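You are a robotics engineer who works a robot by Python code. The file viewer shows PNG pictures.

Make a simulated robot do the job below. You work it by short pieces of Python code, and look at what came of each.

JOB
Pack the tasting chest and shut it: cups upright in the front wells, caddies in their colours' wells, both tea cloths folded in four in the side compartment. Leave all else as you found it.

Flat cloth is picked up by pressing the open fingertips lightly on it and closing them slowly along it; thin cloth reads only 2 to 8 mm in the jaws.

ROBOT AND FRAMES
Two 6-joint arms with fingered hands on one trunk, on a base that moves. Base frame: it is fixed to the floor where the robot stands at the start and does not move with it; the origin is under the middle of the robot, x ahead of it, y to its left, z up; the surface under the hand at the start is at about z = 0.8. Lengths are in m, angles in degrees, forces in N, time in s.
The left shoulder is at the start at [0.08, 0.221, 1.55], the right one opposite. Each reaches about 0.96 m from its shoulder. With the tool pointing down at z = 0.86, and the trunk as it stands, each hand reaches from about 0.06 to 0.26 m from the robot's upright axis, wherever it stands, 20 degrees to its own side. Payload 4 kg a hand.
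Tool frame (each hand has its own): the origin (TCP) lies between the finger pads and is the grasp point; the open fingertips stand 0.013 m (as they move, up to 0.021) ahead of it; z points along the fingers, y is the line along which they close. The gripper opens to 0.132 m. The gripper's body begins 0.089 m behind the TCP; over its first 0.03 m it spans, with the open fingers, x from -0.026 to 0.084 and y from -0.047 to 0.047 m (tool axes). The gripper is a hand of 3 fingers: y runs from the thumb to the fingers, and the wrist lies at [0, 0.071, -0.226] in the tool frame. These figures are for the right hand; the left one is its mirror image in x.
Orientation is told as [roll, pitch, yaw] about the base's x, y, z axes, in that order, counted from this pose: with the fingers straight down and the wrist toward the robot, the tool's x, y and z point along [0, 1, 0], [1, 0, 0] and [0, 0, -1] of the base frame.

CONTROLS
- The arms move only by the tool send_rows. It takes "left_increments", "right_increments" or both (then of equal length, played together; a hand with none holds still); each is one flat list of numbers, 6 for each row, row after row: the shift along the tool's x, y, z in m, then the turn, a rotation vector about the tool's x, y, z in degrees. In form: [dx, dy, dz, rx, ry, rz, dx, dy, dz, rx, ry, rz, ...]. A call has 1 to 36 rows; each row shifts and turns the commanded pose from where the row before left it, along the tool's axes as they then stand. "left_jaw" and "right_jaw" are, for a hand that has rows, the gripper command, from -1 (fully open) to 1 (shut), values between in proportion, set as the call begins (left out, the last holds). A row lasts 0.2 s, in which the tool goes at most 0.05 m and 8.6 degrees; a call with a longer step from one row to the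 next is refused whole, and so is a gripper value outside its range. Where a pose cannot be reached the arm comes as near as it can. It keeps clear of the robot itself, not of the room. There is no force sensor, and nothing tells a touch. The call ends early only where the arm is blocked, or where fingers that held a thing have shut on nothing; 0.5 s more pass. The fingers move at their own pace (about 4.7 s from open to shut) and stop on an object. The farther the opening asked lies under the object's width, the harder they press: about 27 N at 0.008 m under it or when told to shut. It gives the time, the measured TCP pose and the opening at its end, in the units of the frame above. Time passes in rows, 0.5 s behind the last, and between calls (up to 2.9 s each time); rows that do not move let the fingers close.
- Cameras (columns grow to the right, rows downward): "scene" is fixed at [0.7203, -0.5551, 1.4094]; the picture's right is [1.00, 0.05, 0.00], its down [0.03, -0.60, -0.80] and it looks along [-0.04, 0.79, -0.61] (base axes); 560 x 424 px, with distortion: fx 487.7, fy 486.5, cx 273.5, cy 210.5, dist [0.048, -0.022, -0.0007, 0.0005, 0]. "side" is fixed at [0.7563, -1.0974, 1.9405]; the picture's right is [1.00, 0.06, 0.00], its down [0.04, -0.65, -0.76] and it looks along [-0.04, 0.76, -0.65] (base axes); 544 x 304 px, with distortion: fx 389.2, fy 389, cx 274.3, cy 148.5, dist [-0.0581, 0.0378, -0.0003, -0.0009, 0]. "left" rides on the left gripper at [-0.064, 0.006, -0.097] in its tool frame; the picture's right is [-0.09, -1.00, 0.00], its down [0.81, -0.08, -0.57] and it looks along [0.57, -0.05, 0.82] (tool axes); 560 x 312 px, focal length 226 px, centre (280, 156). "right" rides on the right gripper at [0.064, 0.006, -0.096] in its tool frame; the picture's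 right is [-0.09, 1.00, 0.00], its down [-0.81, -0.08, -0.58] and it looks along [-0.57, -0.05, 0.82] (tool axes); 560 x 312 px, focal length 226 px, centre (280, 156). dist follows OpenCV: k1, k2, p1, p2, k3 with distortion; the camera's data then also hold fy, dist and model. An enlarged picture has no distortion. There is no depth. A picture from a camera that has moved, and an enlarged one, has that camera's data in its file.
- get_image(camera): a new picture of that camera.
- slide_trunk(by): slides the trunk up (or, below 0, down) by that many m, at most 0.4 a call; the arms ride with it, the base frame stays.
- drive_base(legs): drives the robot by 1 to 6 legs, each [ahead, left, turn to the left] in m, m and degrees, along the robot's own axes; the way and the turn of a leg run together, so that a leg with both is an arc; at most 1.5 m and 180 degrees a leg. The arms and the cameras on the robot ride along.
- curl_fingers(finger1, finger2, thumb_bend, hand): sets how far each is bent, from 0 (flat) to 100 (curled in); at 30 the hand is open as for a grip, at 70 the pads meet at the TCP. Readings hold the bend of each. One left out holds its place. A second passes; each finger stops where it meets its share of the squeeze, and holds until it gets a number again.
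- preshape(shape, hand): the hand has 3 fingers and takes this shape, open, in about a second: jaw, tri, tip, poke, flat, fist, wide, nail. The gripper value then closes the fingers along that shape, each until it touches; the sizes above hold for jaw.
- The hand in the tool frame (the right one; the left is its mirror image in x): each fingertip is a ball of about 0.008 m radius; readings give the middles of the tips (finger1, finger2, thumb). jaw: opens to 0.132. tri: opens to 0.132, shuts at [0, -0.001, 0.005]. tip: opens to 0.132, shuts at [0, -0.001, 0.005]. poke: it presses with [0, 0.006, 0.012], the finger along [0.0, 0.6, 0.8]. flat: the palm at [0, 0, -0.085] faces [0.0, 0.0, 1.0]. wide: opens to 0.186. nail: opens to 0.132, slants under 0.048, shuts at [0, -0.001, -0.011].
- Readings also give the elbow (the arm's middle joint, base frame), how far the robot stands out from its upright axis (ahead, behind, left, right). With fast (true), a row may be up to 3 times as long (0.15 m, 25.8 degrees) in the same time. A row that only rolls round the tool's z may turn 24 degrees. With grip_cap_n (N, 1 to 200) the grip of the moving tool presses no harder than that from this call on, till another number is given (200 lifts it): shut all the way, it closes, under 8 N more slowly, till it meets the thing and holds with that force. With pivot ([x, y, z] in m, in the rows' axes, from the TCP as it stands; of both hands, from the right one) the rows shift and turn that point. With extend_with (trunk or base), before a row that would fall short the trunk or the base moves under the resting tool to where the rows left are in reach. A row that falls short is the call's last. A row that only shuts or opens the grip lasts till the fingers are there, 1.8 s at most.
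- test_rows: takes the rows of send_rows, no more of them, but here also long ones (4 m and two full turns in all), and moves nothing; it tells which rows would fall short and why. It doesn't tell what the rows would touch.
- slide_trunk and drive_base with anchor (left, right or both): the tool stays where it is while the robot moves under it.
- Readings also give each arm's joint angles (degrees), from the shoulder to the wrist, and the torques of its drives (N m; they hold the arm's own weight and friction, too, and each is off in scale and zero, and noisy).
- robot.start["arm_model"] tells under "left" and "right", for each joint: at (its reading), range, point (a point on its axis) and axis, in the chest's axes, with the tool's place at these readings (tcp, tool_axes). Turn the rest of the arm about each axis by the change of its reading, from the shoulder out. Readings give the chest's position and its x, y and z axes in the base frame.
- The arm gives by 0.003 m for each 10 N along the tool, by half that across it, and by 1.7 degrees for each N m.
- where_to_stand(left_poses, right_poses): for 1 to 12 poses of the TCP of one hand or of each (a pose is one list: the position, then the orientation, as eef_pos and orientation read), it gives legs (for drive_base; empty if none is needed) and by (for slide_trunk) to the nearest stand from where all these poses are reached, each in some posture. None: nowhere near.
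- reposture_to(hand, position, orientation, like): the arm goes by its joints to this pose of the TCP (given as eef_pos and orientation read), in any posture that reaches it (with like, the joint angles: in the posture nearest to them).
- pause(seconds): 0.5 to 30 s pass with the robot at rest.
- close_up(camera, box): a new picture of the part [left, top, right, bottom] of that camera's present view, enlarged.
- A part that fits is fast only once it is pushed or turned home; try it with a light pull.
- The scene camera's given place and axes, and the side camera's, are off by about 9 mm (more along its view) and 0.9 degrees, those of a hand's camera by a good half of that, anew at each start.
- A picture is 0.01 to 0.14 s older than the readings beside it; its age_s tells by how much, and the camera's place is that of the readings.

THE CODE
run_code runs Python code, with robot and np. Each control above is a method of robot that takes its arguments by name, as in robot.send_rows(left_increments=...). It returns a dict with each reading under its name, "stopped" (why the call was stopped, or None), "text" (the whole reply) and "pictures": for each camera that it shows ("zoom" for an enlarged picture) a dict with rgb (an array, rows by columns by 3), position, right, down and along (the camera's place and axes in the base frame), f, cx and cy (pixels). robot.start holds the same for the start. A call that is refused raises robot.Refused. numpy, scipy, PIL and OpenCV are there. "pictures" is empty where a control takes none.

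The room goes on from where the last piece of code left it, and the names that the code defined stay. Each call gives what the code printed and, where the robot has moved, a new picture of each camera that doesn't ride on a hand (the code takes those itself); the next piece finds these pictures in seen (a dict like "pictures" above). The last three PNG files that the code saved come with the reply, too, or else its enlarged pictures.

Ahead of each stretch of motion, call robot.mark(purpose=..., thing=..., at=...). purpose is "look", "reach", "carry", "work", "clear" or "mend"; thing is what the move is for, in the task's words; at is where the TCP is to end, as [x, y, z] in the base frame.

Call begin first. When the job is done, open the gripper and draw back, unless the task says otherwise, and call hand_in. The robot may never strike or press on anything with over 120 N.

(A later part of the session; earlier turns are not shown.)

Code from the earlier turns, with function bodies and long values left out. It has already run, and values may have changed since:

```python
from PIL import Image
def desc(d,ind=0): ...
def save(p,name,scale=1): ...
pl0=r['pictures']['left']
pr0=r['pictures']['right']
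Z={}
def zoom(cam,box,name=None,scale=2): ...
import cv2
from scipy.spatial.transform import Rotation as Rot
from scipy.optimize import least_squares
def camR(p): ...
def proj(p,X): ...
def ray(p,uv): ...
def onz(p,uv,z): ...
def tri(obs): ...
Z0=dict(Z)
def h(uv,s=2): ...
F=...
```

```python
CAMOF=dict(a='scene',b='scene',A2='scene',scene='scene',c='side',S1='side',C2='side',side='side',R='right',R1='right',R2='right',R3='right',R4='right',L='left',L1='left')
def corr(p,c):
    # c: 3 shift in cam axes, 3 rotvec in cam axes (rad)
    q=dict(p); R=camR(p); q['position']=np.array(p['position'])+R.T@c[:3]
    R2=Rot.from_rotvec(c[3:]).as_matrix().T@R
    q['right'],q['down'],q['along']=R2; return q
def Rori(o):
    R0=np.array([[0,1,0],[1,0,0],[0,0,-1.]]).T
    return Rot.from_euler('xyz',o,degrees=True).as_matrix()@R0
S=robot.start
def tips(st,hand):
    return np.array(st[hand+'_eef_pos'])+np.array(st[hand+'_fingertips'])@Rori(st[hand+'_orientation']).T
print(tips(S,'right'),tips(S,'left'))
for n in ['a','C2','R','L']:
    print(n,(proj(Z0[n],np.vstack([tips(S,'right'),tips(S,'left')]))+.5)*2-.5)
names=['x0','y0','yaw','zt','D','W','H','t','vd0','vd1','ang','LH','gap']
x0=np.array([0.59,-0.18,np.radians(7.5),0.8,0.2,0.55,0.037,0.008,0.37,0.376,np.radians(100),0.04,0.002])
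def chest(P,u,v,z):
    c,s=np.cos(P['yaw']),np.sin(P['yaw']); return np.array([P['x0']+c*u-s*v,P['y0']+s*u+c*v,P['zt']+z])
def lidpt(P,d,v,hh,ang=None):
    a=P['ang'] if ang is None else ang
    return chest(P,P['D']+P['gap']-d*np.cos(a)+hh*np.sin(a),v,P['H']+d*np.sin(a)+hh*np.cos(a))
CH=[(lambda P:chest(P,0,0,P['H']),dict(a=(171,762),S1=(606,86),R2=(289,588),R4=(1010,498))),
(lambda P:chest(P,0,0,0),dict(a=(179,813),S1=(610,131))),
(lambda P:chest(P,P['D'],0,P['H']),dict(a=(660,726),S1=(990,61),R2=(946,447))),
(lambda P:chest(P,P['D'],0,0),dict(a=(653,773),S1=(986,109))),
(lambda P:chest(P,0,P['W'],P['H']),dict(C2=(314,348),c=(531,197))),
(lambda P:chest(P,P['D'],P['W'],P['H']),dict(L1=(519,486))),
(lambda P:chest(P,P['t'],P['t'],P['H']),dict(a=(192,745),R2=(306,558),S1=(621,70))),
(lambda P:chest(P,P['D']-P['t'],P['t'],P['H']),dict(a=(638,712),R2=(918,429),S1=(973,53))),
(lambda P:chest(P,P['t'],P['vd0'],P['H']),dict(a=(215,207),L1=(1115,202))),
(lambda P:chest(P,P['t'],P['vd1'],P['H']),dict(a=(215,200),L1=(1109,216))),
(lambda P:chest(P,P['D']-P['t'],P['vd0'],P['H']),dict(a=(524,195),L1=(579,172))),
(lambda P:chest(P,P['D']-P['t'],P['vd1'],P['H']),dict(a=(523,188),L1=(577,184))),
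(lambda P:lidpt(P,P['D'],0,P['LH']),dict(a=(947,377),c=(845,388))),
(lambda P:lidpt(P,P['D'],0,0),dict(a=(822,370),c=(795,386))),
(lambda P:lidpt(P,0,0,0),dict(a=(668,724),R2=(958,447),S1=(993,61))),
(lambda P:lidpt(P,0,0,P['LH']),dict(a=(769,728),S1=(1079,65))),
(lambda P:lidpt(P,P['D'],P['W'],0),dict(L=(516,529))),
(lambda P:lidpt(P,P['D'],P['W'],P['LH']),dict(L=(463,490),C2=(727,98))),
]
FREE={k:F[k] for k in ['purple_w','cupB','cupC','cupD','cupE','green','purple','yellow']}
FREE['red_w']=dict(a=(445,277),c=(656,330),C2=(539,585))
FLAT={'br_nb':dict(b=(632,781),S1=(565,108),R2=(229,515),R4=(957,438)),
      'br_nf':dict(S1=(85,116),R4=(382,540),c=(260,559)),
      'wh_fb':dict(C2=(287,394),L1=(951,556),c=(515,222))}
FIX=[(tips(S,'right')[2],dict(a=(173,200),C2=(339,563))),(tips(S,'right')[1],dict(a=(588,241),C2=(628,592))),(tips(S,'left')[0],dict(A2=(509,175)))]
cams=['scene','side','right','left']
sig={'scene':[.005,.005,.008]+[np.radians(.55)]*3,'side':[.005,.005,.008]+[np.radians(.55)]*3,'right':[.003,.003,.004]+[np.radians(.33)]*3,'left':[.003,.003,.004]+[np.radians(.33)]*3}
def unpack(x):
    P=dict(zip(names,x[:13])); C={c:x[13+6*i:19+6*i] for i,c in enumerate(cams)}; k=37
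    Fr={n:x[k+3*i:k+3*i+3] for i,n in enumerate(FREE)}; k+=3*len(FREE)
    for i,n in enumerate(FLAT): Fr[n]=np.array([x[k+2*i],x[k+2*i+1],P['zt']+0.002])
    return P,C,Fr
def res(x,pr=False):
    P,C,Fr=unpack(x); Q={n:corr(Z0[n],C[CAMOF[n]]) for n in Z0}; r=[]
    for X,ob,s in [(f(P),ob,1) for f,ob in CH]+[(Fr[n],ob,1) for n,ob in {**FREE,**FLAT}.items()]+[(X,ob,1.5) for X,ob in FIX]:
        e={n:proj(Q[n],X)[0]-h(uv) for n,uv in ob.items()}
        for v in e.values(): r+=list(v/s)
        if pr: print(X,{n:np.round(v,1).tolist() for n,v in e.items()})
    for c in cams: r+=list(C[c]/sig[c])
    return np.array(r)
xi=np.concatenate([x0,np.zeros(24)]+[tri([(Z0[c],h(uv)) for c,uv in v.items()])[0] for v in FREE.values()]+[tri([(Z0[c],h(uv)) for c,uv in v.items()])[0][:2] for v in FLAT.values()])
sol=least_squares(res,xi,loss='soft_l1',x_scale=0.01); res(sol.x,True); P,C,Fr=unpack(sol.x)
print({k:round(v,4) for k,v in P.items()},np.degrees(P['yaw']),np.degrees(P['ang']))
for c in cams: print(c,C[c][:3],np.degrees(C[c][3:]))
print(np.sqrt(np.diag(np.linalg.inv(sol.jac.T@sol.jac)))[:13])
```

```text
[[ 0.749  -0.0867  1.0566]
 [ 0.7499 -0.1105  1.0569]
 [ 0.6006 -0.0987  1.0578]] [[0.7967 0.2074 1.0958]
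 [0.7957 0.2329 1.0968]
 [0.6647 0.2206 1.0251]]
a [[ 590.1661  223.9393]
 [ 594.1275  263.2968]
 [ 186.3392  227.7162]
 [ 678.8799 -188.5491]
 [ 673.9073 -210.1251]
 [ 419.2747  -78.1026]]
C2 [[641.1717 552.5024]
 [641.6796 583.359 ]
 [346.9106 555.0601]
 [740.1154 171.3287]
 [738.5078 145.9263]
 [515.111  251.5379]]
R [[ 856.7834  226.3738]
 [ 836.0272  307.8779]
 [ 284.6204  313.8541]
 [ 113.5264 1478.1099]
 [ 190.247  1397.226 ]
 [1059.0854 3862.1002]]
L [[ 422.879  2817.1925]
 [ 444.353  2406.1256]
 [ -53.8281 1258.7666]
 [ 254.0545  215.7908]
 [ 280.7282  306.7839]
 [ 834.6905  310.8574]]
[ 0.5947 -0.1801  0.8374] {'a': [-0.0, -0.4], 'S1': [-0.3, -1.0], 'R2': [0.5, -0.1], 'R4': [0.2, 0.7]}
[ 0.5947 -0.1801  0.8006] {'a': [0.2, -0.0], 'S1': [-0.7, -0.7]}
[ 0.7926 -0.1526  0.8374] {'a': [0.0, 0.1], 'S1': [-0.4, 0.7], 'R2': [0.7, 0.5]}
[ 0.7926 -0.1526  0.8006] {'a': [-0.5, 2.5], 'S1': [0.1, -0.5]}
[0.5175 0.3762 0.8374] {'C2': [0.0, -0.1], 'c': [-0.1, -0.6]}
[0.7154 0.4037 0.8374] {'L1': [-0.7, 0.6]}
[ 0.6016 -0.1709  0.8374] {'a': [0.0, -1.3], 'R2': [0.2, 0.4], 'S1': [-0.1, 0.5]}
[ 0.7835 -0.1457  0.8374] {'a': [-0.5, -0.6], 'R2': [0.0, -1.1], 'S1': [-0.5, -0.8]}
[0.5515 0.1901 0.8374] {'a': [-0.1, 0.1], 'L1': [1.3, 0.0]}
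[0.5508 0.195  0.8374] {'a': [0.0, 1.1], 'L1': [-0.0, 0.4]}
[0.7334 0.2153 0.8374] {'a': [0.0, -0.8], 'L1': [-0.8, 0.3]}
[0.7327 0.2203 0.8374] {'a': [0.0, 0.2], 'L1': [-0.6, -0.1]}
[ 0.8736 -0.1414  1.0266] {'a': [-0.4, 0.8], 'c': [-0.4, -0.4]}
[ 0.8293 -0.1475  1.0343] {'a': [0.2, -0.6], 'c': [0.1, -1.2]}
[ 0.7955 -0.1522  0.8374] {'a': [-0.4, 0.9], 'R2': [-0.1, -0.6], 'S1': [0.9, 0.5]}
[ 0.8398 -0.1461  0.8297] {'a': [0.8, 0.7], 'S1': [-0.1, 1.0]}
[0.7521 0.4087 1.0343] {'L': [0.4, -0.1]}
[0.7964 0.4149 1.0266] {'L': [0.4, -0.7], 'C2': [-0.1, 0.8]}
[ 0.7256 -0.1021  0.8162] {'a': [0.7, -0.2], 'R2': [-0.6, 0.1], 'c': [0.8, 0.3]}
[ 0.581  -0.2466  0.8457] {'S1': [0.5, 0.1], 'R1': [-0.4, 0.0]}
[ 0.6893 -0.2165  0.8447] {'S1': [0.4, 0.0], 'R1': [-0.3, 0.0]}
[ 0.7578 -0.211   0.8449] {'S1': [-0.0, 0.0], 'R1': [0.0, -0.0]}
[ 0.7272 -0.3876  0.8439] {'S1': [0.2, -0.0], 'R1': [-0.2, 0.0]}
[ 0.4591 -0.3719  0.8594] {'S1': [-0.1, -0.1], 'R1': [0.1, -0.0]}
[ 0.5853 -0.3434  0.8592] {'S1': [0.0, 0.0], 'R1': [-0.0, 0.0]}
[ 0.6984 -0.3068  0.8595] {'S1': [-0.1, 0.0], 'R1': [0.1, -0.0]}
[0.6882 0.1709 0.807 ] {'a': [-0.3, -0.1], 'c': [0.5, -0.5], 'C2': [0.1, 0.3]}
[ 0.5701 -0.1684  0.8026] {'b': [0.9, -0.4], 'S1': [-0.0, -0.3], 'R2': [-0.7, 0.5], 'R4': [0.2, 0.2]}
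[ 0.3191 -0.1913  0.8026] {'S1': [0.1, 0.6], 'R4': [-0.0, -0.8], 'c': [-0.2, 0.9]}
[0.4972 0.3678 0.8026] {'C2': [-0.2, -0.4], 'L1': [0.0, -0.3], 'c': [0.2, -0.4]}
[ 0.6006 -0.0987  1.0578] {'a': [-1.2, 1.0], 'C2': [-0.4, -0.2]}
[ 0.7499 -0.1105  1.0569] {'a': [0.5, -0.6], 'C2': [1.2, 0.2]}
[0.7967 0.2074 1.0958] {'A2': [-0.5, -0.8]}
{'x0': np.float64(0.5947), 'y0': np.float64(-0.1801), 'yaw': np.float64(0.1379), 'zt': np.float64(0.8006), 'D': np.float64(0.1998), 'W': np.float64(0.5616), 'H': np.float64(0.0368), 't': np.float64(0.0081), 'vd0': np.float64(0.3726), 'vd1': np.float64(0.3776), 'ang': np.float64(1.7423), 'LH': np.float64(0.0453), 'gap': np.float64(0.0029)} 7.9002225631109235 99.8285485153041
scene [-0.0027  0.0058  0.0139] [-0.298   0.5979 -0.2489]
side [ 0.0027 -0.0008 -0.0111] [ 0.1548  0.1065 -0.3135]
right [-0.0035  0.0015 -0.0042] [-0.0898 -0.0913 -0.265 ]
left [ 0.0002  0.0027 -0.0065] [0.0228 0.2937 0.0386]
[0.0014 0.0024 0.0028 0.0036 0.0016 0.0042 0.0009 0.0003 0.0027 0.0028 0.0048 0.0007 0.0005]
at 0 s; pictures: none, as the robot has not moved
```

```python
from scipy.ndimage import map_coordinates, gaussian_filter
def cz(cam,box):
    p=robot.close_up(camera=cam,box=box)['pictures']['zoom']; q=corr(p,C[cam]); q['cam']=cam; q['raw']=p; return q
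def gi(cam):
    p=robot.get_image(camera=cam)['pictures'][cam]; q=corr(p,C[cam]); q['cam']=cam; q['raw']=p; return q
Q0={n:corr(Z0[n],C[CAMOF[n]]) for n in Z0}
def ortho(p,z,ur,vr,res=0.0005,grid=0.05):
    # chest frame; picture: v (left of robot) to the left, u (ahead) up
    us=np.arange(ur[1],ur[0],-res); vs=np.arange(vr[1],vr[0],-res)
    U,V=np.meshgrid(us,vs,indexing='ij'); c,s=np.cos(P['yaw']),np.sin(P['yaw'])
    X=np.stack([P['x0']+c*U-s*V,P['y0']+s*U+c*V,np.full_like(U,z)],-1).reshape(-1,3)
    uv=proj(p,X).reshape(*U.shape,2).astype(np.float32)
    im=cv2.remap(np.asarray(p['rgb']).astype(np.uint8),uv[...,0],uv[...,1],cv2.INTER_CUBIC)
    if grid:
        for g in np.arange(np.ceil(ur[0]/grid)*grid,ur[1],grid):
            i=int(round((ur[1]-g)/res)); cv2.line(im,(0,i),(12,i),(0,255,255),1); cv2.putText(im,'%.2f'%g,(14,i+4),0,0.4,(0,255,255),1)
            for g2 in np.arange(np.ceil(vr[0]/grid)*grid,vr[1],grid):
                j=int(round((vr[1]-g2)/res)); cv2.drawMarker(im,(j,i),(0,255,255),cv2.MARKER_CROSS,5,1)
        for g in np.arange(np.ceil(vr[0]/grid)*grid,vr[1],grid):
            j=int(round((vr[1]-g)/res)); cv2.putText(im,'%.2f'%g,(j-15,12),0,0.4,(0,255,255),1)
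    return im
def touv(X):
    c,s=np.cos(P['yaw']),np.sin(P['yaw']); d=np.array(X)[...,:2]-[P['x0'],P['y0']]
    return np.stack([d[...,0]*c+d[...,1]*s,-d[...,0]*s+d[...,1]*c],-1)
def W(u,v,z): 
    X=chest(P,u,v,0); X[2]=z; return X
Image.fromarray(ortho(Q0['b'],0.802,(-0.32,0.05),(-0.03,0.60),0.0005)).save('a.png')
Image.fromarray(ortho(Q0['a'],0.817,(-0.02,0.22),(-0.02,0.42),0.0004)).save('b.png')
Q0['W1']=cz('scene',[195,280,335,385]); Q0['W2']=cz('scene',[195,200,315,290]); save(Q0['W1'],'c.png',2)
```

```text
at 0 s; pictures: a.png, b.png, c.png
```

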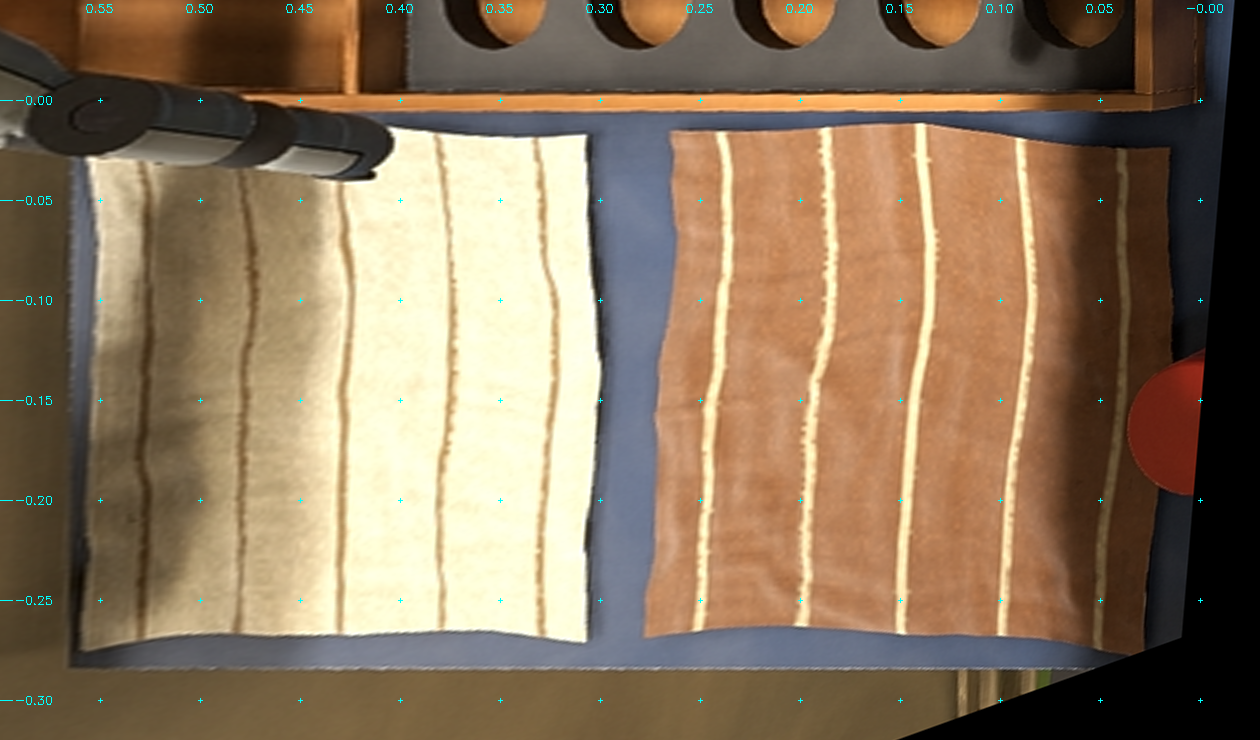

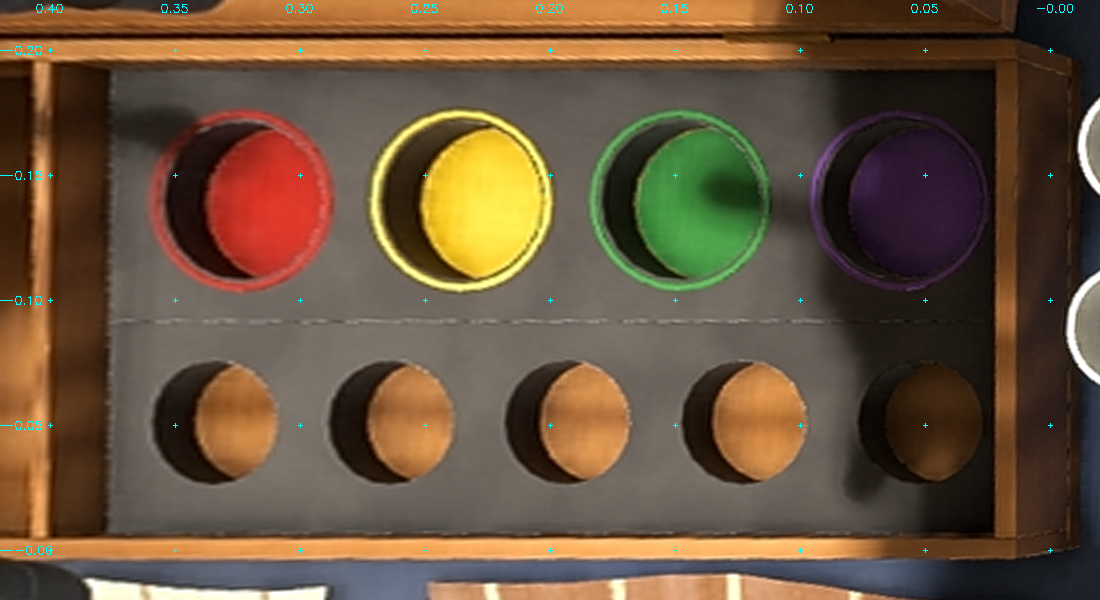

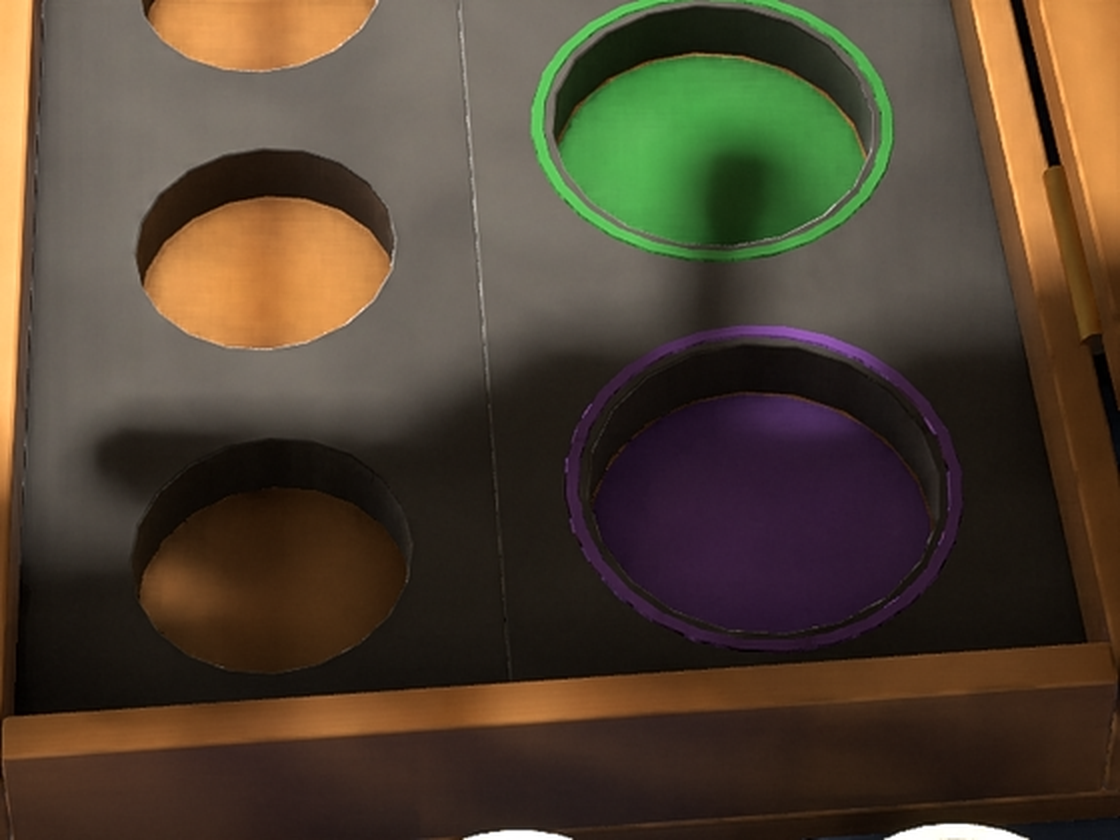

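```python
def edgepts(p,c,r,band=0.003,n=72,sign=0,chan=None,angs=None,sm=0.8):
    img=np.asarray(p['rgb']).astype(float); img=np.stack([gaussian_filter(img[...,k],sm) for k in range(3)],-1)
    out=[]; rs=np.linspace(r-band,r+band,61)
    for a in (np.linspace(0,2*np.pi,n,endpoint=False) if angs is None else np.radians(angs)):
        X=np.array(c)+np.outer(rs,[np.cos(a),np.sin(a),0]); uv=proj(p,X)
        if uv.min()<2 or uv[:,0].max()>img.shape[1]-3 or uv[:,1].max()>img.shape[0]-3: continue
        v=np.stack([map_coordinates(img[...,k],[uv[:,1],uv[:,0]],order=3 if 0 else 1) for k in range(3)],-1)
        v=gaussian_filter(v,(2,0))
        g=np.gradient(v,axis=0)
        if chan is not None: s=sign*(g@np.array(chan))
        elif sign: s=sign*g.sum(1)
        else: s=np.linalg.norm(g,axis=1)
        i=np.argmax(s)
        if 2<i<58: out.append(uv[i])
    return np.array(out)
def circz(p,pts,z,r=None):
    X=np.array([onz(p,uv,z)[:2] for uv in pts])
    f=lambda x:(np.linalg.norm(X-x[:2],axis=1)-(x[2] if r is None else r))*1000
    x0=np.r_[X.mean(0),np.linalg.norm(X-X.mean(0),axis=1).mean()]
    s=least_squares(f,x0,loss='cauchy',f_scale=0.3,x_scale=0.001); 
    if r is not None: s.x[2]=r
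    return s.x,np.median(abs(f(s.x))),len(X)
def fitc(p,c,r,band=0.003,rfix=None,**k):
    c=np.array(c,float)
    for it in range(3):
        pts=edgepts(p,c,r,band if it==0 else min(band,0.002),**k); x,e,n=circz(p,pts,c[2],rfix); c[:2]=x[:2]; r=x[2]
    return c,r,e,n,pts
ZT=0.8205
Q0['R5']=cz('right',[215,0,365,90])
Q0['S2']=cz('side',[168,207,258,270]); Q0['S3']=cz('side',[215,208,305,280]); Q0['S4']=cz('side',[240,148,300,210])
Q0['R6']=cz('right',[265,105,375,220]); Q0['R7']=cz('right',[165,125,285,230])
Q0['A3']=cz('scene',[225,370,345,424]); Q0['A4']=cz('scene',[30,365,195,424])
for nm,v,ch in [('purple',0.0585,(1,-1,1)),('green',0.145,(-1,2,-1)),('yellow',0.232,(1,1,-2)),('red',0.319,(2,-1,-1))]:
    for n in ['a','W1','W2','R5','L1','S4']:
        try:
            c,r,e,k,_=fitc(Q0[n],W(0.139,v,ZT),0.036,0.003,sign=-1,chan=ch)
            if k>20: print(nm,n,touv(c),round(r,4),round(e,2),k)
        except Exception as ex: pass
for i in range(5):
    for n in ['a','W1','W2','R5','L1','S4']:
        try:
            c,r,e,k,_=fitc(Q0[n],W(0.051,0.05+0.07*i,ZT),0.024,0.003)
            if k>20: print(i,n,touv(c),round(r,4),round(e,2),k)
        except Exception as ex: pass
G=dict(cupA=onz(Q0['S1'],h((161,225)),0.845),cupB=Fr['cupB'],cupC=Fr['cupC'],cupD=Fr['cupD'],cupE=Fr['cupE'],green=Fr['green'],purple=Fr['purple'],yellow=Fr['yellow'],red=onz(Q0['S1'],h((325,126)),0.8594))
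for nm,c0 in G.items():
    c0=np.r_[c0[:2],0.8448 if 'cup' in nm else 0.8594]
    for n in ['S2','S3','R6','R7','A3','A4']:
        try:
            c,r,e,k,_=fitc(Q0[n],c0,0.0225 if 'cup' in nm else 0.028,0.003,sign=-1)
            if k>25: print(nm,n,c,round(r,4),round(e,2),k)
        except Exception as ex: pass
save(Q0['S3'],'a.png',2); save(Q0['R6'],'b.png',2); save(Q0['A4'],'c.png',2)
```

```text
purple a [0.1397 0.0578] 0.0357 0.14 72
purple W1 [0.1398 0.0574] 0.0356 0.11 72
code8:20: RuntimeWarning: Mean of empty slice.
  x0=np.r_[X.mean(0),np.linalg.norm(X-X.mean(0),axis=1).mean()]
numpy/_core/_methods.py:144: RuntimeWarning: invalid value encountered in scalar divide
  ret = ret.dtype.type(ret / rcount)
purple R5 [0.1397 0.0578] 0.0354 0.12 72
purple S4 [0.1397 0.0577] 0.0356 0.15 72
green a [0.1397 0.1449] 0.0362 0.17 72
green W1 [0.1398 0.1444] 0.0357 0.05 59
green W2 [0.1398 0.1445] 0.0356 0.05 28
green S4 [0.1396 0.1445] 0.0359 0.14 72
yellow a [0.1396 0.2321] 0.0365 0.17 72
yellow W2 [0.1398 0.2314] 0.0358 0.07 72
yellow S4 [0.1394 0.2315] 0.0361 0.15 72
red a [0.1395 0.3194] 0.0365 0.25 72
red W2 [0.1398 0.3187] 0.0357 0.09 72
red L1 [0.1393 0.3189] 0.0357 0.11 43
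red S4 [0.1393 0.3187] 0.036 0.17 72
0 a [0.0515 0.0494] 0.0246 0.23 72
0 W1 [0.0518 0.0492] 0.0247 0.15 72
0 R5 [0.0529 0.0509] 0.0233 0.45 63
0 S4 [0.0518 0.0491] 0.0246 0.24 72
1 a [0.0514 0.1194] 0.0247 0.17 72
1 W1 [0.0517 0.1193] 0.0246 0.15 72
1 R5 [0.0521 0.1196] 0.0244 0.13 59
1 S4 [0.0516 0.119 ] 0.0246 0.18 72
2 a [0.0515 0.1896] 0.0247 0.15 72
2 W1 [0.0518 0.1893] 0.0246 0.1 30
2 W2 [0.0517 0.1894] 0.0247 0.15 68
2 S4 [0.0516 0.1891] 0.0246 0.15 72
3 a [0.0513 0.2598] 0.0246 0.26 72
3 W2 [0.0517 0.2595] 0.0246 0.12 72
3 S4 [0.0514 0.2591] 0.0246 0.15 72
4 a [0.0513 0.3298] 0.0246 0.32 72
4 W2 [0.0516 0.3297] 0.0245 0.17 72
4 L1 [0.0514 0.3298] 0.0245 0.13 51
4 S4 [0.0514 0.3292] 0.0245 0.18 72
cupA S2 [ 0.3893 -0.2898  0.8448] 0.0246 0.12 72
cupA R7 [ 0.3904 -0.2879  0.8448] 0.0205 0.61 45
cupB S2 [ 0.5805 -0.2467  0.8448] 0.0246 0.11 72
cupB S3 [ 0.5804 -0.2466  0.8448] 0.0246 0.09 72
cupB R6 [ 0.5809 -0.248   0.8448] 0.0247 0.07 72
cupB R7 [ 0.5809 -0.2481  0.8448] 0.0247 0.09 72
cupB A4 [ 0.58   -0.2468  0.8448] 0.0247 0.05 40
cupC S2 [ 0.689  -0.2165  0.8448] 0.0246 0.04 38
cupC S3 [ 0.6889 -0.2165  0.8448] 0.0246 0.1 72
cupC R6 [ 0.6893 -0.2175  0.8448] 0.0247 0.08 72
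cupC R7 [ 0.6893 -0.2175  0.8448] 0.0246 0.08 53
cupC A3 [ 0.6891 -0.2168  0.8448] 0.0247 0.03 72
cupD S3 [ 0.7578 -0.2114  0.8448] 0.0247 0.11 72
cupD R6 [ 0.758  -0.212   0.8448] 0.0246 0.07 72
cupD A3 [ 0.7582 -0.2118  0.8448] 0.0247 0.04 72
cupE S3 [ 0.727  -0.3871  0.8448] 0.0246 0.09 72
cupE R6 [ 0.7272 -0.3873  0.8448] 0.0246 0.14 72
cupE R7 [ 0.7271 -0.3875  0.8448] 0.0243 0.11 33
green S2 [ 0.4575 -0.3711  0.8594] 0.0296 0.18 72
green S3 [ 0.457  -0.3709  0.8594] 0.0298 0.13 32
green R7 [ 0.4603 -0.3726  0.8594] 0.0281 0.47 66
purple S2 [ 0.5845 -0.3425  0.8594] 0.0298 0.14 72
purple S3 [ 0.5843 -0.3423  0.8594] 0.0299 0.15 72
purple R6 [ 0.5846 -0.3446  0.8594] 0.0297 0.31 72
purple R7 [ 0.5847 -0.3445  0.8594] 0.0299 0.36 72
yellow S2 [ 0.698  -0.3059  0.8594] 0.0299 0.08 36
yellow S3 [ 0.698  -0.3058  0.8594] 0.0299 0.12 72
yellow R6 [ 0.6985 -0.3073  0.8594] 0.03 0.14 72
yellow R7 [ 0.6985 -0.3074  0.8594] 0.03 0.11 54
red S2 [ 0.4609 -0.2332  0.8594] 0.0303 0.24 71
red S3 [ 0.461  -0.2329  0.8594] 0.0302 0.27 59
red R7 [ 0.4617 -0.2359  0.8594] 0.0284 0.76 62
red A4 [ 0.4597 -0.2335  0.8594] 0.0305 0.11 72
at 0 s; pictures: a.png, b.png, c.png
```

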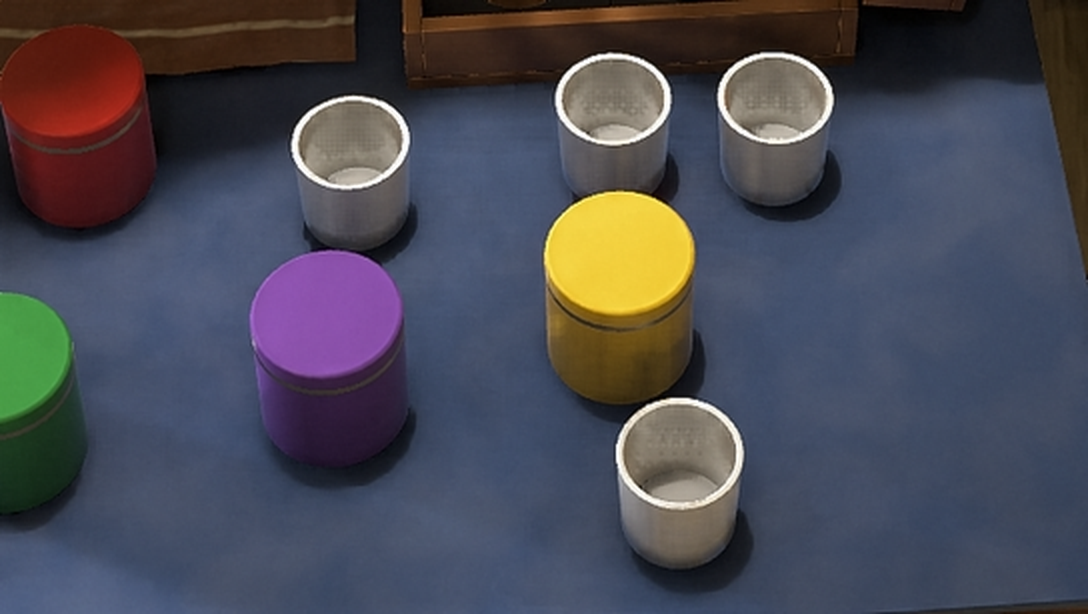

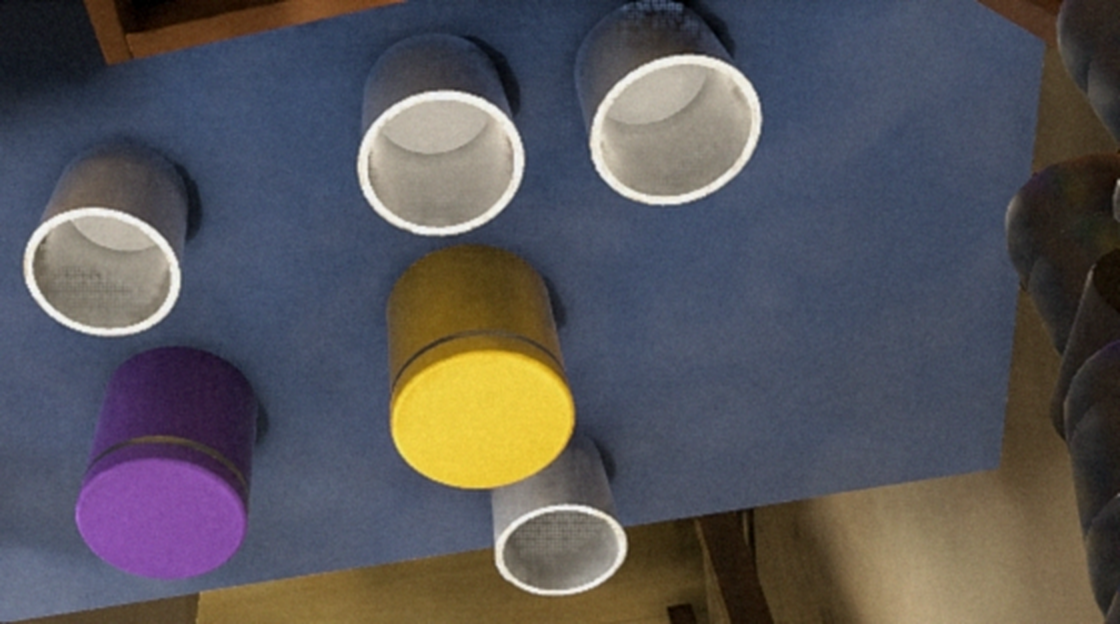

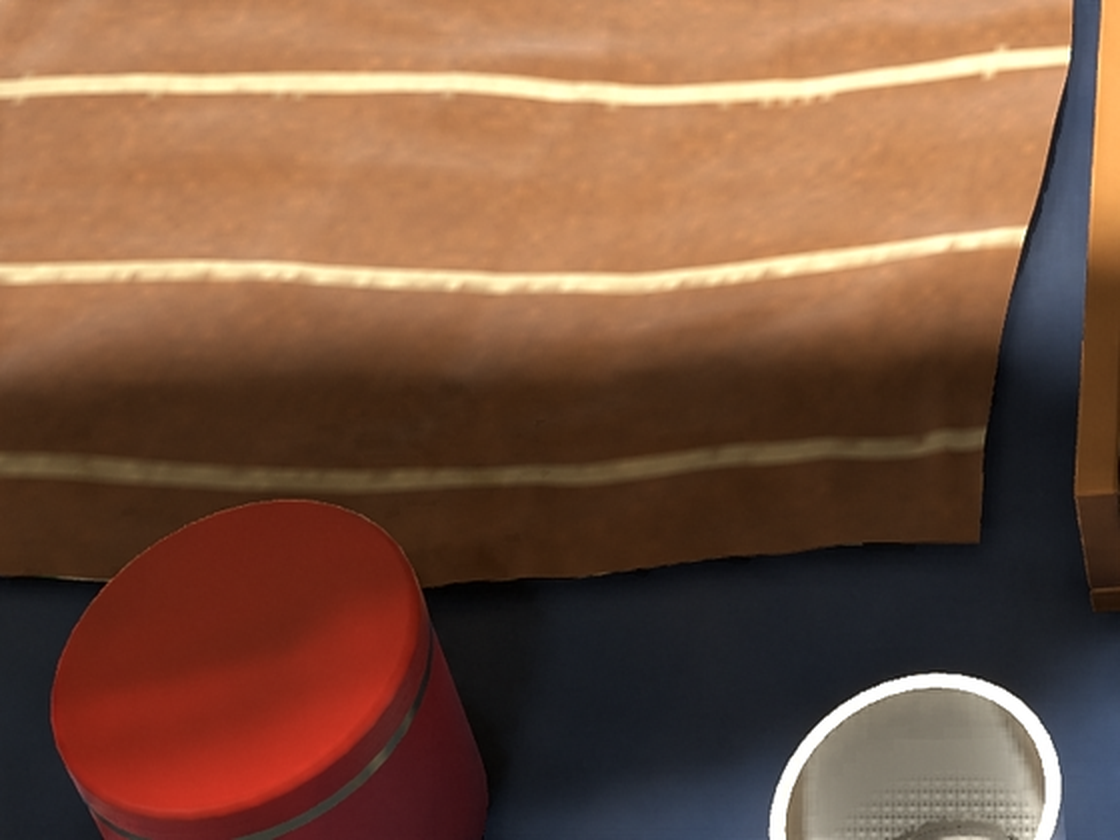

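```python
AM=robot.start['arm_model']
def fk(hand,q,cp=None,cR=None):
    m=AM[hand]; R=np.eye(3); t=np.zeros(3); pts=[]; axs=[]
    for i in range(7):
        p=np.array(m['point'][i]); a=np.array(m['axis'][i]); pts.append(R@p+t); axs.append(R@a)
        if i==2: continue
        Ri=Rot.from_rotvec(a/np.linalg.norm(a)*np.radians(q[i]-m['at'][i])).as_matrix()
        t=R@(p-Ri@p)+t; R=R@Ri
    pos=R@np.array(m['tcp'])+t; Rt=R@np.array(m['tool_axes']).T; pts=np.array(pts); axs=np.array(axs)
    if cp is not None: pos=cR@pos+cp; Rt=cR@Rt; pts=pts@cR.T+cp; axs=axs@cR.T
    return pos,Rt,pts,axs
IDX=[0,1,3,4,5,6]
def ik(hand,pos,R,q0,cp,cR,it=60):
    q=np.array(q0,float); rg=np.array(AM[hand]['range'])
    for k in range(it):
        p,Rt,pts,axs=fk(hand,q,cp,cR); e=np.r_[pos-p,0.3*Rot.from_matrix(R@Rt.T).as_rotvec()]
        if np.linalg.norm(e)<2e-4: break
        J=np.array([np.r_[np.cross(axs[i],p-pts[i]),0.3*axs[i]] for i in IDX]).T
        dq=np.degrees(J.T@np.linalg.solve(J@J.T+1e-4*np.eye(6),e)); dq*=min(1,20/abs(dq).max())
        q[IDX]+=dq; q=np.clip(q,rg[:,0],rg[:,1])
    return q,np.linalg.norm(e)
def margin(hand,q):
    rg=np.array(AM[hand]['range']); return np.minimum(q-rg[:,0],rg[:,1]-q)[IDX].min()
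cp0=np.array(S['chest position']); cR0=np.array(S['chest axes']).T
print(fk('right',S['right_joint angles'],cp0,cR0)[:3])
OBJ=dict(cupA=(0.3895,-0.2895),cupB=(0.5805,-0.2472),cupC=(0.6891,-0.2169),cupD=(0.758,-0.2118),cupE=(0.7271,-0.3872),green=(0.458,-0.3718),purple=(0.5845,-0.3434),yellow=(0.6982,-0.3066),red=(0.4605,-0.2338))
WELL={'w%d'%i:W(0.0517,0.0492+0.0701*i,0)[:2] for i in range(5)}
WELL.update({'w'+n:W(0.1398,0.0575+0.0871*i,0)[:2] for i,n in enumerate(['purple','green','yellow','red'])})
print(WELL)
for dz in [-0.1,-0.2,-0.3]:
  print('dz',dz)
  for n,xy in {**OBJ,**WELL}.items():
    s=''
    for yaw in [-180,-135,-90,-60,-30,0,30,60,90,135]:
        ok=[]
        for z in [0.84,0.94]:
            q0=np.array([-10,60,0,50,0,-90,yaw*0.9]);
            q,e=ik('right',np.r_[xy,z],Rori([0,0,yaw]),q0,cp0+[0,0,dz],cR0,40)
            if e>1e-3:
                q0[6]*=-1; q,e=ik('right',np.r_[xy,z],Rori([0,0,yaw]),q0,cp0+[0,0,dz],cR0,40)
            ok.append(margin('right',q) if e<1e-3 else -1)
        s+='%5d'%min(ok)
    print('%8s'%n,s)
```

```text
(array([ 0.671 , -0.0991,  1.0642]), array([[-0.0006,  1.    ,  0.0007],
       [ 1.    ,  0.0006,  0.0013],
       [ 0.0013,  0.0007, -1.    ]]), array([[ 0.0799, -0.2208,  1.6532],
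       [ 0.08  , -0.2208,  1.5496],
       [ 0.1781, -0.2028,  1.4976],
       [ 0.4244, -0.1576,  1.41  ],
       [ 0.5197, -0.14  ,  1.3466],
       [ 0.7415, -0.0994,  1.29  ],
       [ 0.6966, -0.0994,  1.2363]]))
{'w0': array([ 0.6392, -0.1242]), 'w1': array([ 0.6295, -0.0548]), 'w2': array([0.6199, 0.0147]), 'w3': array([0.6103, 0.0841]), 'w4': array([0.6006, 0.1535]), 'wpurple': array([ 0.7253, -0.1039]), 'wgreen': array([ 0.7133, -0.0176]), 'wyellow': array([0.7013, 0.0687]), 'wred': array([0.6894, 0.1549])}
dz -0.1
    cupA     7   20   -1   -1   -1   -1   -1   -1    8   19
    cupB    -1   31    6   -1   -1   -1   -1   -1    9   34
    cupC    -1   40   -1   -1   -1   -1   -1   -1   -1   40
    cupD    -1   -1   -1   -1   -1   -1   -1   -1   -1   -1
    cupE    11   -1   -1   -1   -1   -1   -1   -1   -1   17
   green    16   16   -1   -1   -1   -1   -1   -1   16   18
  purple     7   26    2   -1   -1   -1   -1    0   17   27
  yellow     1   38   -1   -1   -1   -1   -1   -1   -1   36
     red    -1   27    1   -1   -1   -1   -1   -1    3   29
      w0     3   32   18    3   -1   -1   -1   -1    8   32
      w1    12   24   23    7   -1   -1   -1   -1    6   29
      w2    20   17   28   12   -1   -1   -1   -1   -1   26
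      w3    27   10   33   -1   -1   -1   -1   -1   -1   26
      w4    35    3   25   -1   -1   -1   -1   -1   -1   -1
 wpurple     5   28   -1   -1   -1   -1   -1   -1   -1   -1
  wgreen    15   25   -1   -1   -1   -1   -1   -1   -1   -1
 wyellow    -1   -1   -1   -1   -1   -1   -1   -1   -1   -1
    wred    -1   -1   -1   -1   -1   -1   -1   -1   -1   -1
dz -0.2
    cupA     4    5   -1   -1   -1   -1   -1   -1   -1    7
    cupB    -1   17   -1   -1   -1   -1   -1   -1   -1   20
    cupC    -1   27    6   -1   -1   -1   -1   -1    6   27
    cupD    -1   36   -1   -1   -1   -1   -1   -1   -1   35
    cupE     7   28   -1   -1   -1   -1   -1   -1   21   25
   green    11    4   -1   -1   -1   -1   -1   -1    3   13
  purple     4   14   -1   -1   -1   -1   -1   -1    5   21
  yellow     0   26    4   -1   -1   -1   -1   -1   12   29
     red    -1   12   -1   -1   -1   -1   -1   -1   -1   14
      w0     1   25    7   -1   -1   -1   -1   -1   -1   19
      w1     8   19   11   -1   -1   -1   -1   -1   -1   17
      w2    15   13   16    1   -1   -1   -1   -1   -1   15
      w3    22    7   21    7   -1   -1   -1   -1   -1   14
      w4    28    1   27   13   -1   -1   -1   -1   -1   15
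 wpurple     3   28   17   -1   -1   -1   -1   -1   -1   28
  wgreen    11   21   22   -1   -1   -1   -1   -1   -1   26
 wyellow    20   14   21   -1   -1   -1   -1   -1   -1   -1
    wred    24    8   -1   -1   -1   -1   -1   -1   -1   -1
dz -0.3
    cupA    -1   -1   -1   -1   -1   -1   -1   -1   -1   -1
    cupB    -1    5   -1   -1   -1   -1   -1   -1   -1    7
    cupC    -1   16   -1   -1   -1   -1   -1   -1   -1   16
    cupD    -1   25    7   -1   -1   -1   -1   -1    7   24
    cupE     5   18    0   -1   -1   -1   -1   -1   11   20
   green     4   -1   -1   -1   -1   -1   -1   -1   -1    4
  purple     2    3   -1   -1   -1   -1   -1   -1   -1   11
  yellow    -1   15   -1   -1   -1   -1   -1   -1    3   20
     red    -1   -1   -1   -1   -1   -1   -1   -1   -1   -1
      w0     0   15   -1   -1   -1   -1   -1   -1   -1    8
      w1     5   14    2   -1   -1   -1   -1   -1   -1    6
      w2    11    9    6   -1   -1   -1   -1   -1   -1    5
      w3    17    4   11   -1   -1   -1   -1   -1   -1    5
      w4    23    0   16    4   -1   -1   -1   -1   -1    5
 wpurple     1   23    8   -1   -1   -1   -1   -1   -1   18
  wgreen     8   17   12    0   -1   -1   -1   -1   -1   16
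 wyellow    16   11   18    7   -1   -1   -1   -1   -1   17
    wred    24    5   27   -1   -1   -1   -1   -1   -1   -1
at 0 s; pictures: none, as the robot has not moved
```

```python
from scipy.spatial.transform import Slerp
from scipy.interpolate import PchipInterpolator
for n,uv in [('C2',(773,5)),('C2',(757,200)),('A2',(523,60)),('A2',(505,225)),('L',(445,510)),('L',(375,585))]:
    o,d=ray(Q0[n],h(uv)); print(n,o,np.degrees(np.arctan2(d[1],d[0])))
print(tri([(Q0['C2'],h((765,100))),(Q0['A2'],h((514,140)))]))
ST=dict(S)
CMD={hd:np.r_[S[hd+'_eef_pos'],S[hd+'_orientation']].astype(float) for hd in ['left','right']}
def upd(r):
    global ST
    if 'right_eef_pos' in r or 'left_eef_pos' in r: ST={**ST,**r}
    return r
def sample(p0,wps,v=0.04,w=7.5,n=None,vs=None):
    # smooth curve through waypoints [x,y,z,roll,pitch,yaw]; vs: step per row on each leg
    A=np.array([p0]+[np.array(x,float) for x in wps]); m=len(wps); vs=[v]*m if vs is None else vs
    T=np.array([max(np.linalg.norm(A[i+1,:3]-A[i,:3])/vs[i],np.degrees(Rot.from_matrix(Rori(A[i,3:]).T@Rori(A[i+1,3:])).magnitude())/w,np.abs(A[i+1,3:]-A[i,3:]).max()/w,0.3) for i in range(m)])
    t=np.r_[0,np.cumsum(T)]
    if m==1: f=lambda s:A[0]+np.outer(s/t[-1],A[1]-A[0])
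    else: f=PchipInterpolator(t,A,axis=0)
    N=n or int(np.ceil(t[-1]+0.5))
    while True:
        s=np.linspace(0,1,N+1); k=min(0.25,1.2/N)
        vel=np.minimum(1,np.minimum((s[:-1]+s[1:])/2,1-(s[:-1]+s[1:])/2)/k*0.6+0.4); s=np.r_[0,np.cumsum(vel)]; s=s/s[-1]*t[-1]
        Pp=f(s); rw=rows_of(Pp)
        if n or (np.linalg.norm(rw[:,:3],axis=1).max()<0.0495 and np.linalg.norm(rw[:,3:],axis=1).max()<8.5): return Pp
        N+=1
def rows_of(Pp):
    out=[]
    for a,b in zip(Pp[:-1],Pp[1:]):
        Ra,Rb=Rori(a[3:]),Rori(b[3:]); out.append(np.r_[Ra.T@(b[:3]-a[:3]),np.degrees(Rot.from_matrix(Ra.T@Rb).as_rotvec())])
    return np.array(out)
def plan(**k):
    pl={hd:sample(CMD[hd],k[hd],v=k.get('v',0.04),w=k.get('w',7.5),vs=k.get('vs'),n=k.get('n')) for hd in ['left','right'] if k.get(hd) is not None}
    N=max(len(x) for x in pl.values())-1
    return {hd:(pl[hd] if len(pl[hd])-1==N else sample(CMD[hd],k[hd],v=k.get('v',0.04),w=k.get('w',7.5),vs=k.get('vs'),n=N)) for hd in pl}
def test(pl): 
    return robot.test_rows(**{hd+'_increments':rows_of(x).ravel().tolist() for hd,x in pl.items()})['text']
def jaw(gap): return float(np.clip(1-gap/0.066,-1,1))
def show(hands=('right',)):
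    for hd in hands:
        e=np.array(ST[hd+'_eef_pos'])-CMD[hd][:3]; er=np.degrees(Rot.from_matrix(Rori(ST[hd+'_orientation'])@Rori(CMD[hd][3:]).T).as_rotvec())
        print(hd,'t',ST['clock'],ST[hd+'_eef_pos'],ST[hd+'_orientation'],'err mm',np.round(e*1000,1),np.round(er,1),'gap',ST[hd+'_finger_gap'],'q',ST[hd+'_joint angles'],'chest z',ST['chest position'][2],'stopped',ST.get('stopped'))
def run(pl,gap=None,hold=0,cap=None,quiet=False,**kw):
    a={}
    for hd,x in pl.items():
        rw=rows_of(x)
        if hold: rw=np.vstack([rw,np.zeros((hold,6))]) if len(rw) else np.zeros((hold,6))
        a[hd+'_increments']=rw.ravel().tolist()
        g=gap.get(hd) if isinstance(gap,dict) else gap
        if g is not None: a[hd+'_jaw']=jaw(g)
    if cap: a['grip_cap_n']=cap
    r=upd(robot.send_rows(**a,**kw))
    for hd,x in pl.items(): CMD[hd]=x[-1].copy()
    if not quiet or r['stopped']: show(tuple(pl))
    if r['stopped']: print(r['text'])
    return r
def grip(hands,gap,cap=None,rows=1,**k):
    return run({hd:np.array([CMD[hd]]*(rows+1)) for hd in hands},gap=gap,cap=cap,**k)
def simpath(hd,Pp,q0=None,dz=0,dxy=(0,0)):
    q=np.array(ST[hd+'_joint angles'] if q0 is None else q0,float); cp=np.array(ST['chest position'])+[dxy[0],dxy[1],dz]; cR=np.array(ST['chest axes']).T; out=[]
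    for p in Pp:
        q,e=ik(hd,p[:3],Rori(p[3:]),q,cp,cR,30); out.append(np.r_[q,margin(hd,q),e*1000])
    return np.array(out)
pl=plan(right=[[0.64,-0.17,1.07,0,-6,60],[0.5805,-0.2472,1.11,0,0,150]],left=[[0.60,0.26,1.16,0,-24,-50],[0.46,0.32,1.20,0,0,-140]])
for hd in pl: print(np.round(simpath(hd,pl[hd]),1))
print(test(pl))
```

```text
C2 [ 0.7594 -1.105   1.9484] 87.62940175665098
C2 [ 0.7594 -1.105   1.9484] 87.68530527709532
A2 [ 0.7172 -0.5478  1.3963] 83.91057426247352
A2 [ 0.7172 -0.5478  1.3963] 83.93256869177671
L [0.6843 0.156  1.1582] 66.51143376399104
L [0.6843 0.156  1.1582] 65.9009649764307
(array([0.821 , 0.4211, 1.0239]), [array([-0.6, -0.2]), array([1. , 0.4])])
[[   0.    37.7    0.    62.1   -0.  -111.2   -0.     3.8    0.1]
 [   0.7   35.5    0.    67.7   -1.2 -114.8   -5.7    0.2    0. ]
 [   1.8   33.     0.    75.2   -3.2 -115.   -14.8    0.    31.6]
 [   2.9   31.1    0.    81.6   -5.5 -115.   -24.2    0.    60.8]
 [   3.9   29.7    0.    87.    -8.2 -115.   -34.     0.    85.5]
 [   4.8   28.8    0.    91.6  -11.1 -115.   -43.9    0.   104.6]
 [   5.5   28.1    0.    95.2  -14.2 -115.   -54.     0.   117.1]
 [   6.1   27.6    0.    98.   -17.2 -115.   -63.8    0.   122.5]
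 [   6.7   27.     0.   100.1  -19.9 -115.   -73.2    0.   121.3]
 [   7.1   26.4    0.   102.1  -22.4 -115.   -82.3    0.   117. ]
 [   7.4   25.6    0.   104.1  -24.7 -115.   -91.1    0.   110.5]
 [   7.6   24.8    0.   106.2  -26.7 -115.   -99.5    0.   101.9]
 [   7.7   23.8    0.   108.4  -28.4 -115.  -107.6    0.    91.4]
 [   7.7   22.6    0.   110.9  -29.6 -115.  -115.1    0.    78.9]
 [   7.7   21.3    0.   113.5  -30.3 -115.  -122.3    0.    64.7]
 [   7.6   19.7    0.   116.3  -30.5 -115.  -129.     0.    48.8]
 [   7.5   18.     0.   119.2  -30.2 -115.  -135.3    0.    31.5]
 [   7.5   16.1    0.   122.3  -29.2 -115.  -141.3    0.    12.7]
 [   7.7   14.     0.   125.5  -27.6 -113.9 -146.9    1.1    0. ]
 [   8.    11.7    0.   128.7  -25.3 -110.6 -152.3    4.4    0. ]
 [   8.7    9.2    0.   131.8  -22.2 -107.  -157.4    8.     0. ]
 [   9.4    7.5    0.   133.8  -19.8 -104.5 -160.8   10.5    0. ]]
[[ -10.4   60.6    0.    17.3    7.4 -115.    11.2    0.     6.3]
 [ -10.4   61.9    0.    14.5    3.9 -115.     5.9    0.     3.1]
 [ -10.4   53.6    0.    31.9   -1.3 -115.    -2.2    0.    57.7]
 [ -10.4   49.4    0.    40.7   -6.9 -115.   -11.5    0.    77.3]
 [ -10.3   46.1    0.    47.4  -12.4 -115.   -21.3    0.    85. ]
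 [ -10.1   43.3    0.    52.9  -17.5 -115.   -31.1    0.    84. ]
 [  -9.8   40.8    0.    57.5  -22.  -115.   -40.7    0.    76.7]
 [  -9.5   38.5    0.    61.6  -26.  -115.   -50.     0.    64.9]
 [  -9.1   36.4    0.    65.3  -29.3 -115.   -58.8    0.    50. ]
 [  -8.8   34.5    0.    68.8  -32.  -115.   -67.3    0.    33.1]
 [  -8.4   32.6    0.    72.2  -34.1 -115.   -75.4    0.    14.8]
 [  -8.1   30.7    0.    75.6  -35.5 -114.3  -83.3    0.7    0. ]
 [  -7.6   28.9    0.    79.   -36.3 -111.2  -90.9    3.8    0. ]
 [  -7.2   27.2    0.    82.3  -36.5 -108.   -98.3    7.     0. ]
 [  -6.7   25.4    0.    85.6  -36.2 -104.8 -105.6   10.2    0. ]
 [  -6.1   23.7    0.    88.8  -35.2 -101.6 -112.8   13.4    0. ]
 [  -5.5   21.9    0.    92.1  -33.8  -98.4 -119.9   16.6    0. ]
 [  -4.8   20.2    0.    95.3  -31.8  -95.3 -127.    19.7    0. ]
 [  -4.    18.4    0.    98.5  -29.2  -92.3 -134.1   22.7    0. ]
 [  -3.1   16.6    0.   101.7  -26.1  -89.5 -141.3   25.5    0. ]
 [  -2.    14.9    0.   104.9  -22.3  -86.8 -148.6   23.4    0. ]
 [  -1.2   13.7    0.   106.9  -19.5  -85.2 -153.4   18.6    0. ]]
left hand would fall short: row 2, 3, 4, 5, 6, 7, 8, 9, 10, 11, 12, 13, 14, 15, 16, 17, 19 (row 2: joint 5 at its end (1 is at the shoulder); short by 0.026 m and 6.0 degrees; another posture of the arm reaches the last pose; with extend_with the robot looks for a place from which the rows are in reach)
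right hand would fall short: row 2, 3, 4, 5, 6, 7, 8, 9, 10, 11, 12, 13, 14, 15, 16, 17, 18, 19, 20 (row 2: joint 3 at its end (1 is at the shoulder); short by 0.012 m and 8.0 degrees; another posture of the arm reaches the last pose; with extend_with the robot looks for a place from which the rows are in reach)
left fingertips at the last pose, as now bent (base frame): [[0.394, 0.282, 1.196], [0.409, 0.263, 1.196], [0.516, 0.368, 1.197]]
right fingertips at the last pose, as now bent (base frame): [[0.505, -0.222, 1.107], [0.517, -0.201, 1.107], [0.641, -0.286, 1.108]]
at 0 s; pictures: scene, side
```

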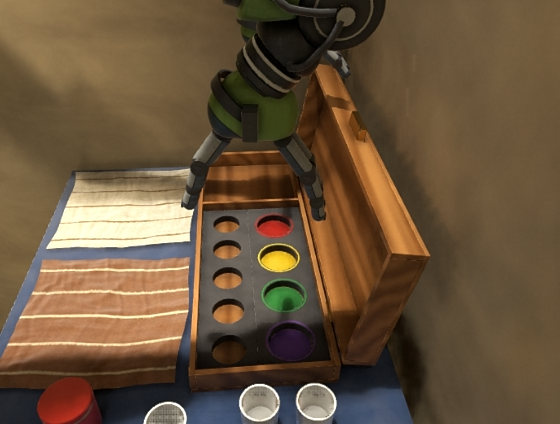

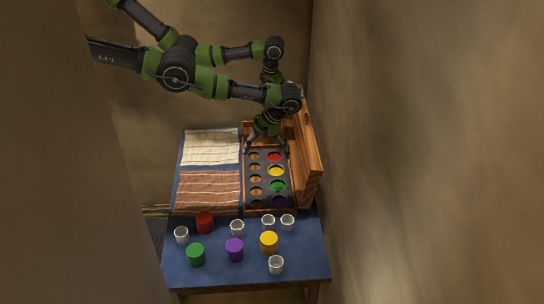

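```python
Q0['S5']=cz('side',[125,185,195,250]); save(Q0['S5'],'a.png',2)
Q0['S6']=cz('side',[70,0,340,152]); im=np.asarray(Q0['S6']['rgb']).astype(float); Image.fromarray(np.clip((im/255)**0.7*300,0,255).astype(np.uint8)).resize((1088,614),Image.LANCZOS).save('b.png')
im=np.asarray(Q0['L']['rgb']).astype(float); Image.fromarray(np.clip((im-25)*3.2,0,255).astype(np.uint8)).resize((1120,624),Image.LANCZOS).save('c.png')
for uv in [(155,205),(155,212),(155,218),(155,222)]: X=onz(Q0['side'],uv,0); print(X,touv(X))
```

```text
[-0.1165  0.5338  0.    ] [-0.6064  0.8049]
[-0.0993  0.4753  0.    ] [-0.5973  0.7445]
[-0.085   0.4267  0.    ] [-0.5898  0.6944]
[-0.0757  0.3951  0.    ] [-0.585   0.6618]
at 0 s; pictures: a.png, b.png, c.png
```

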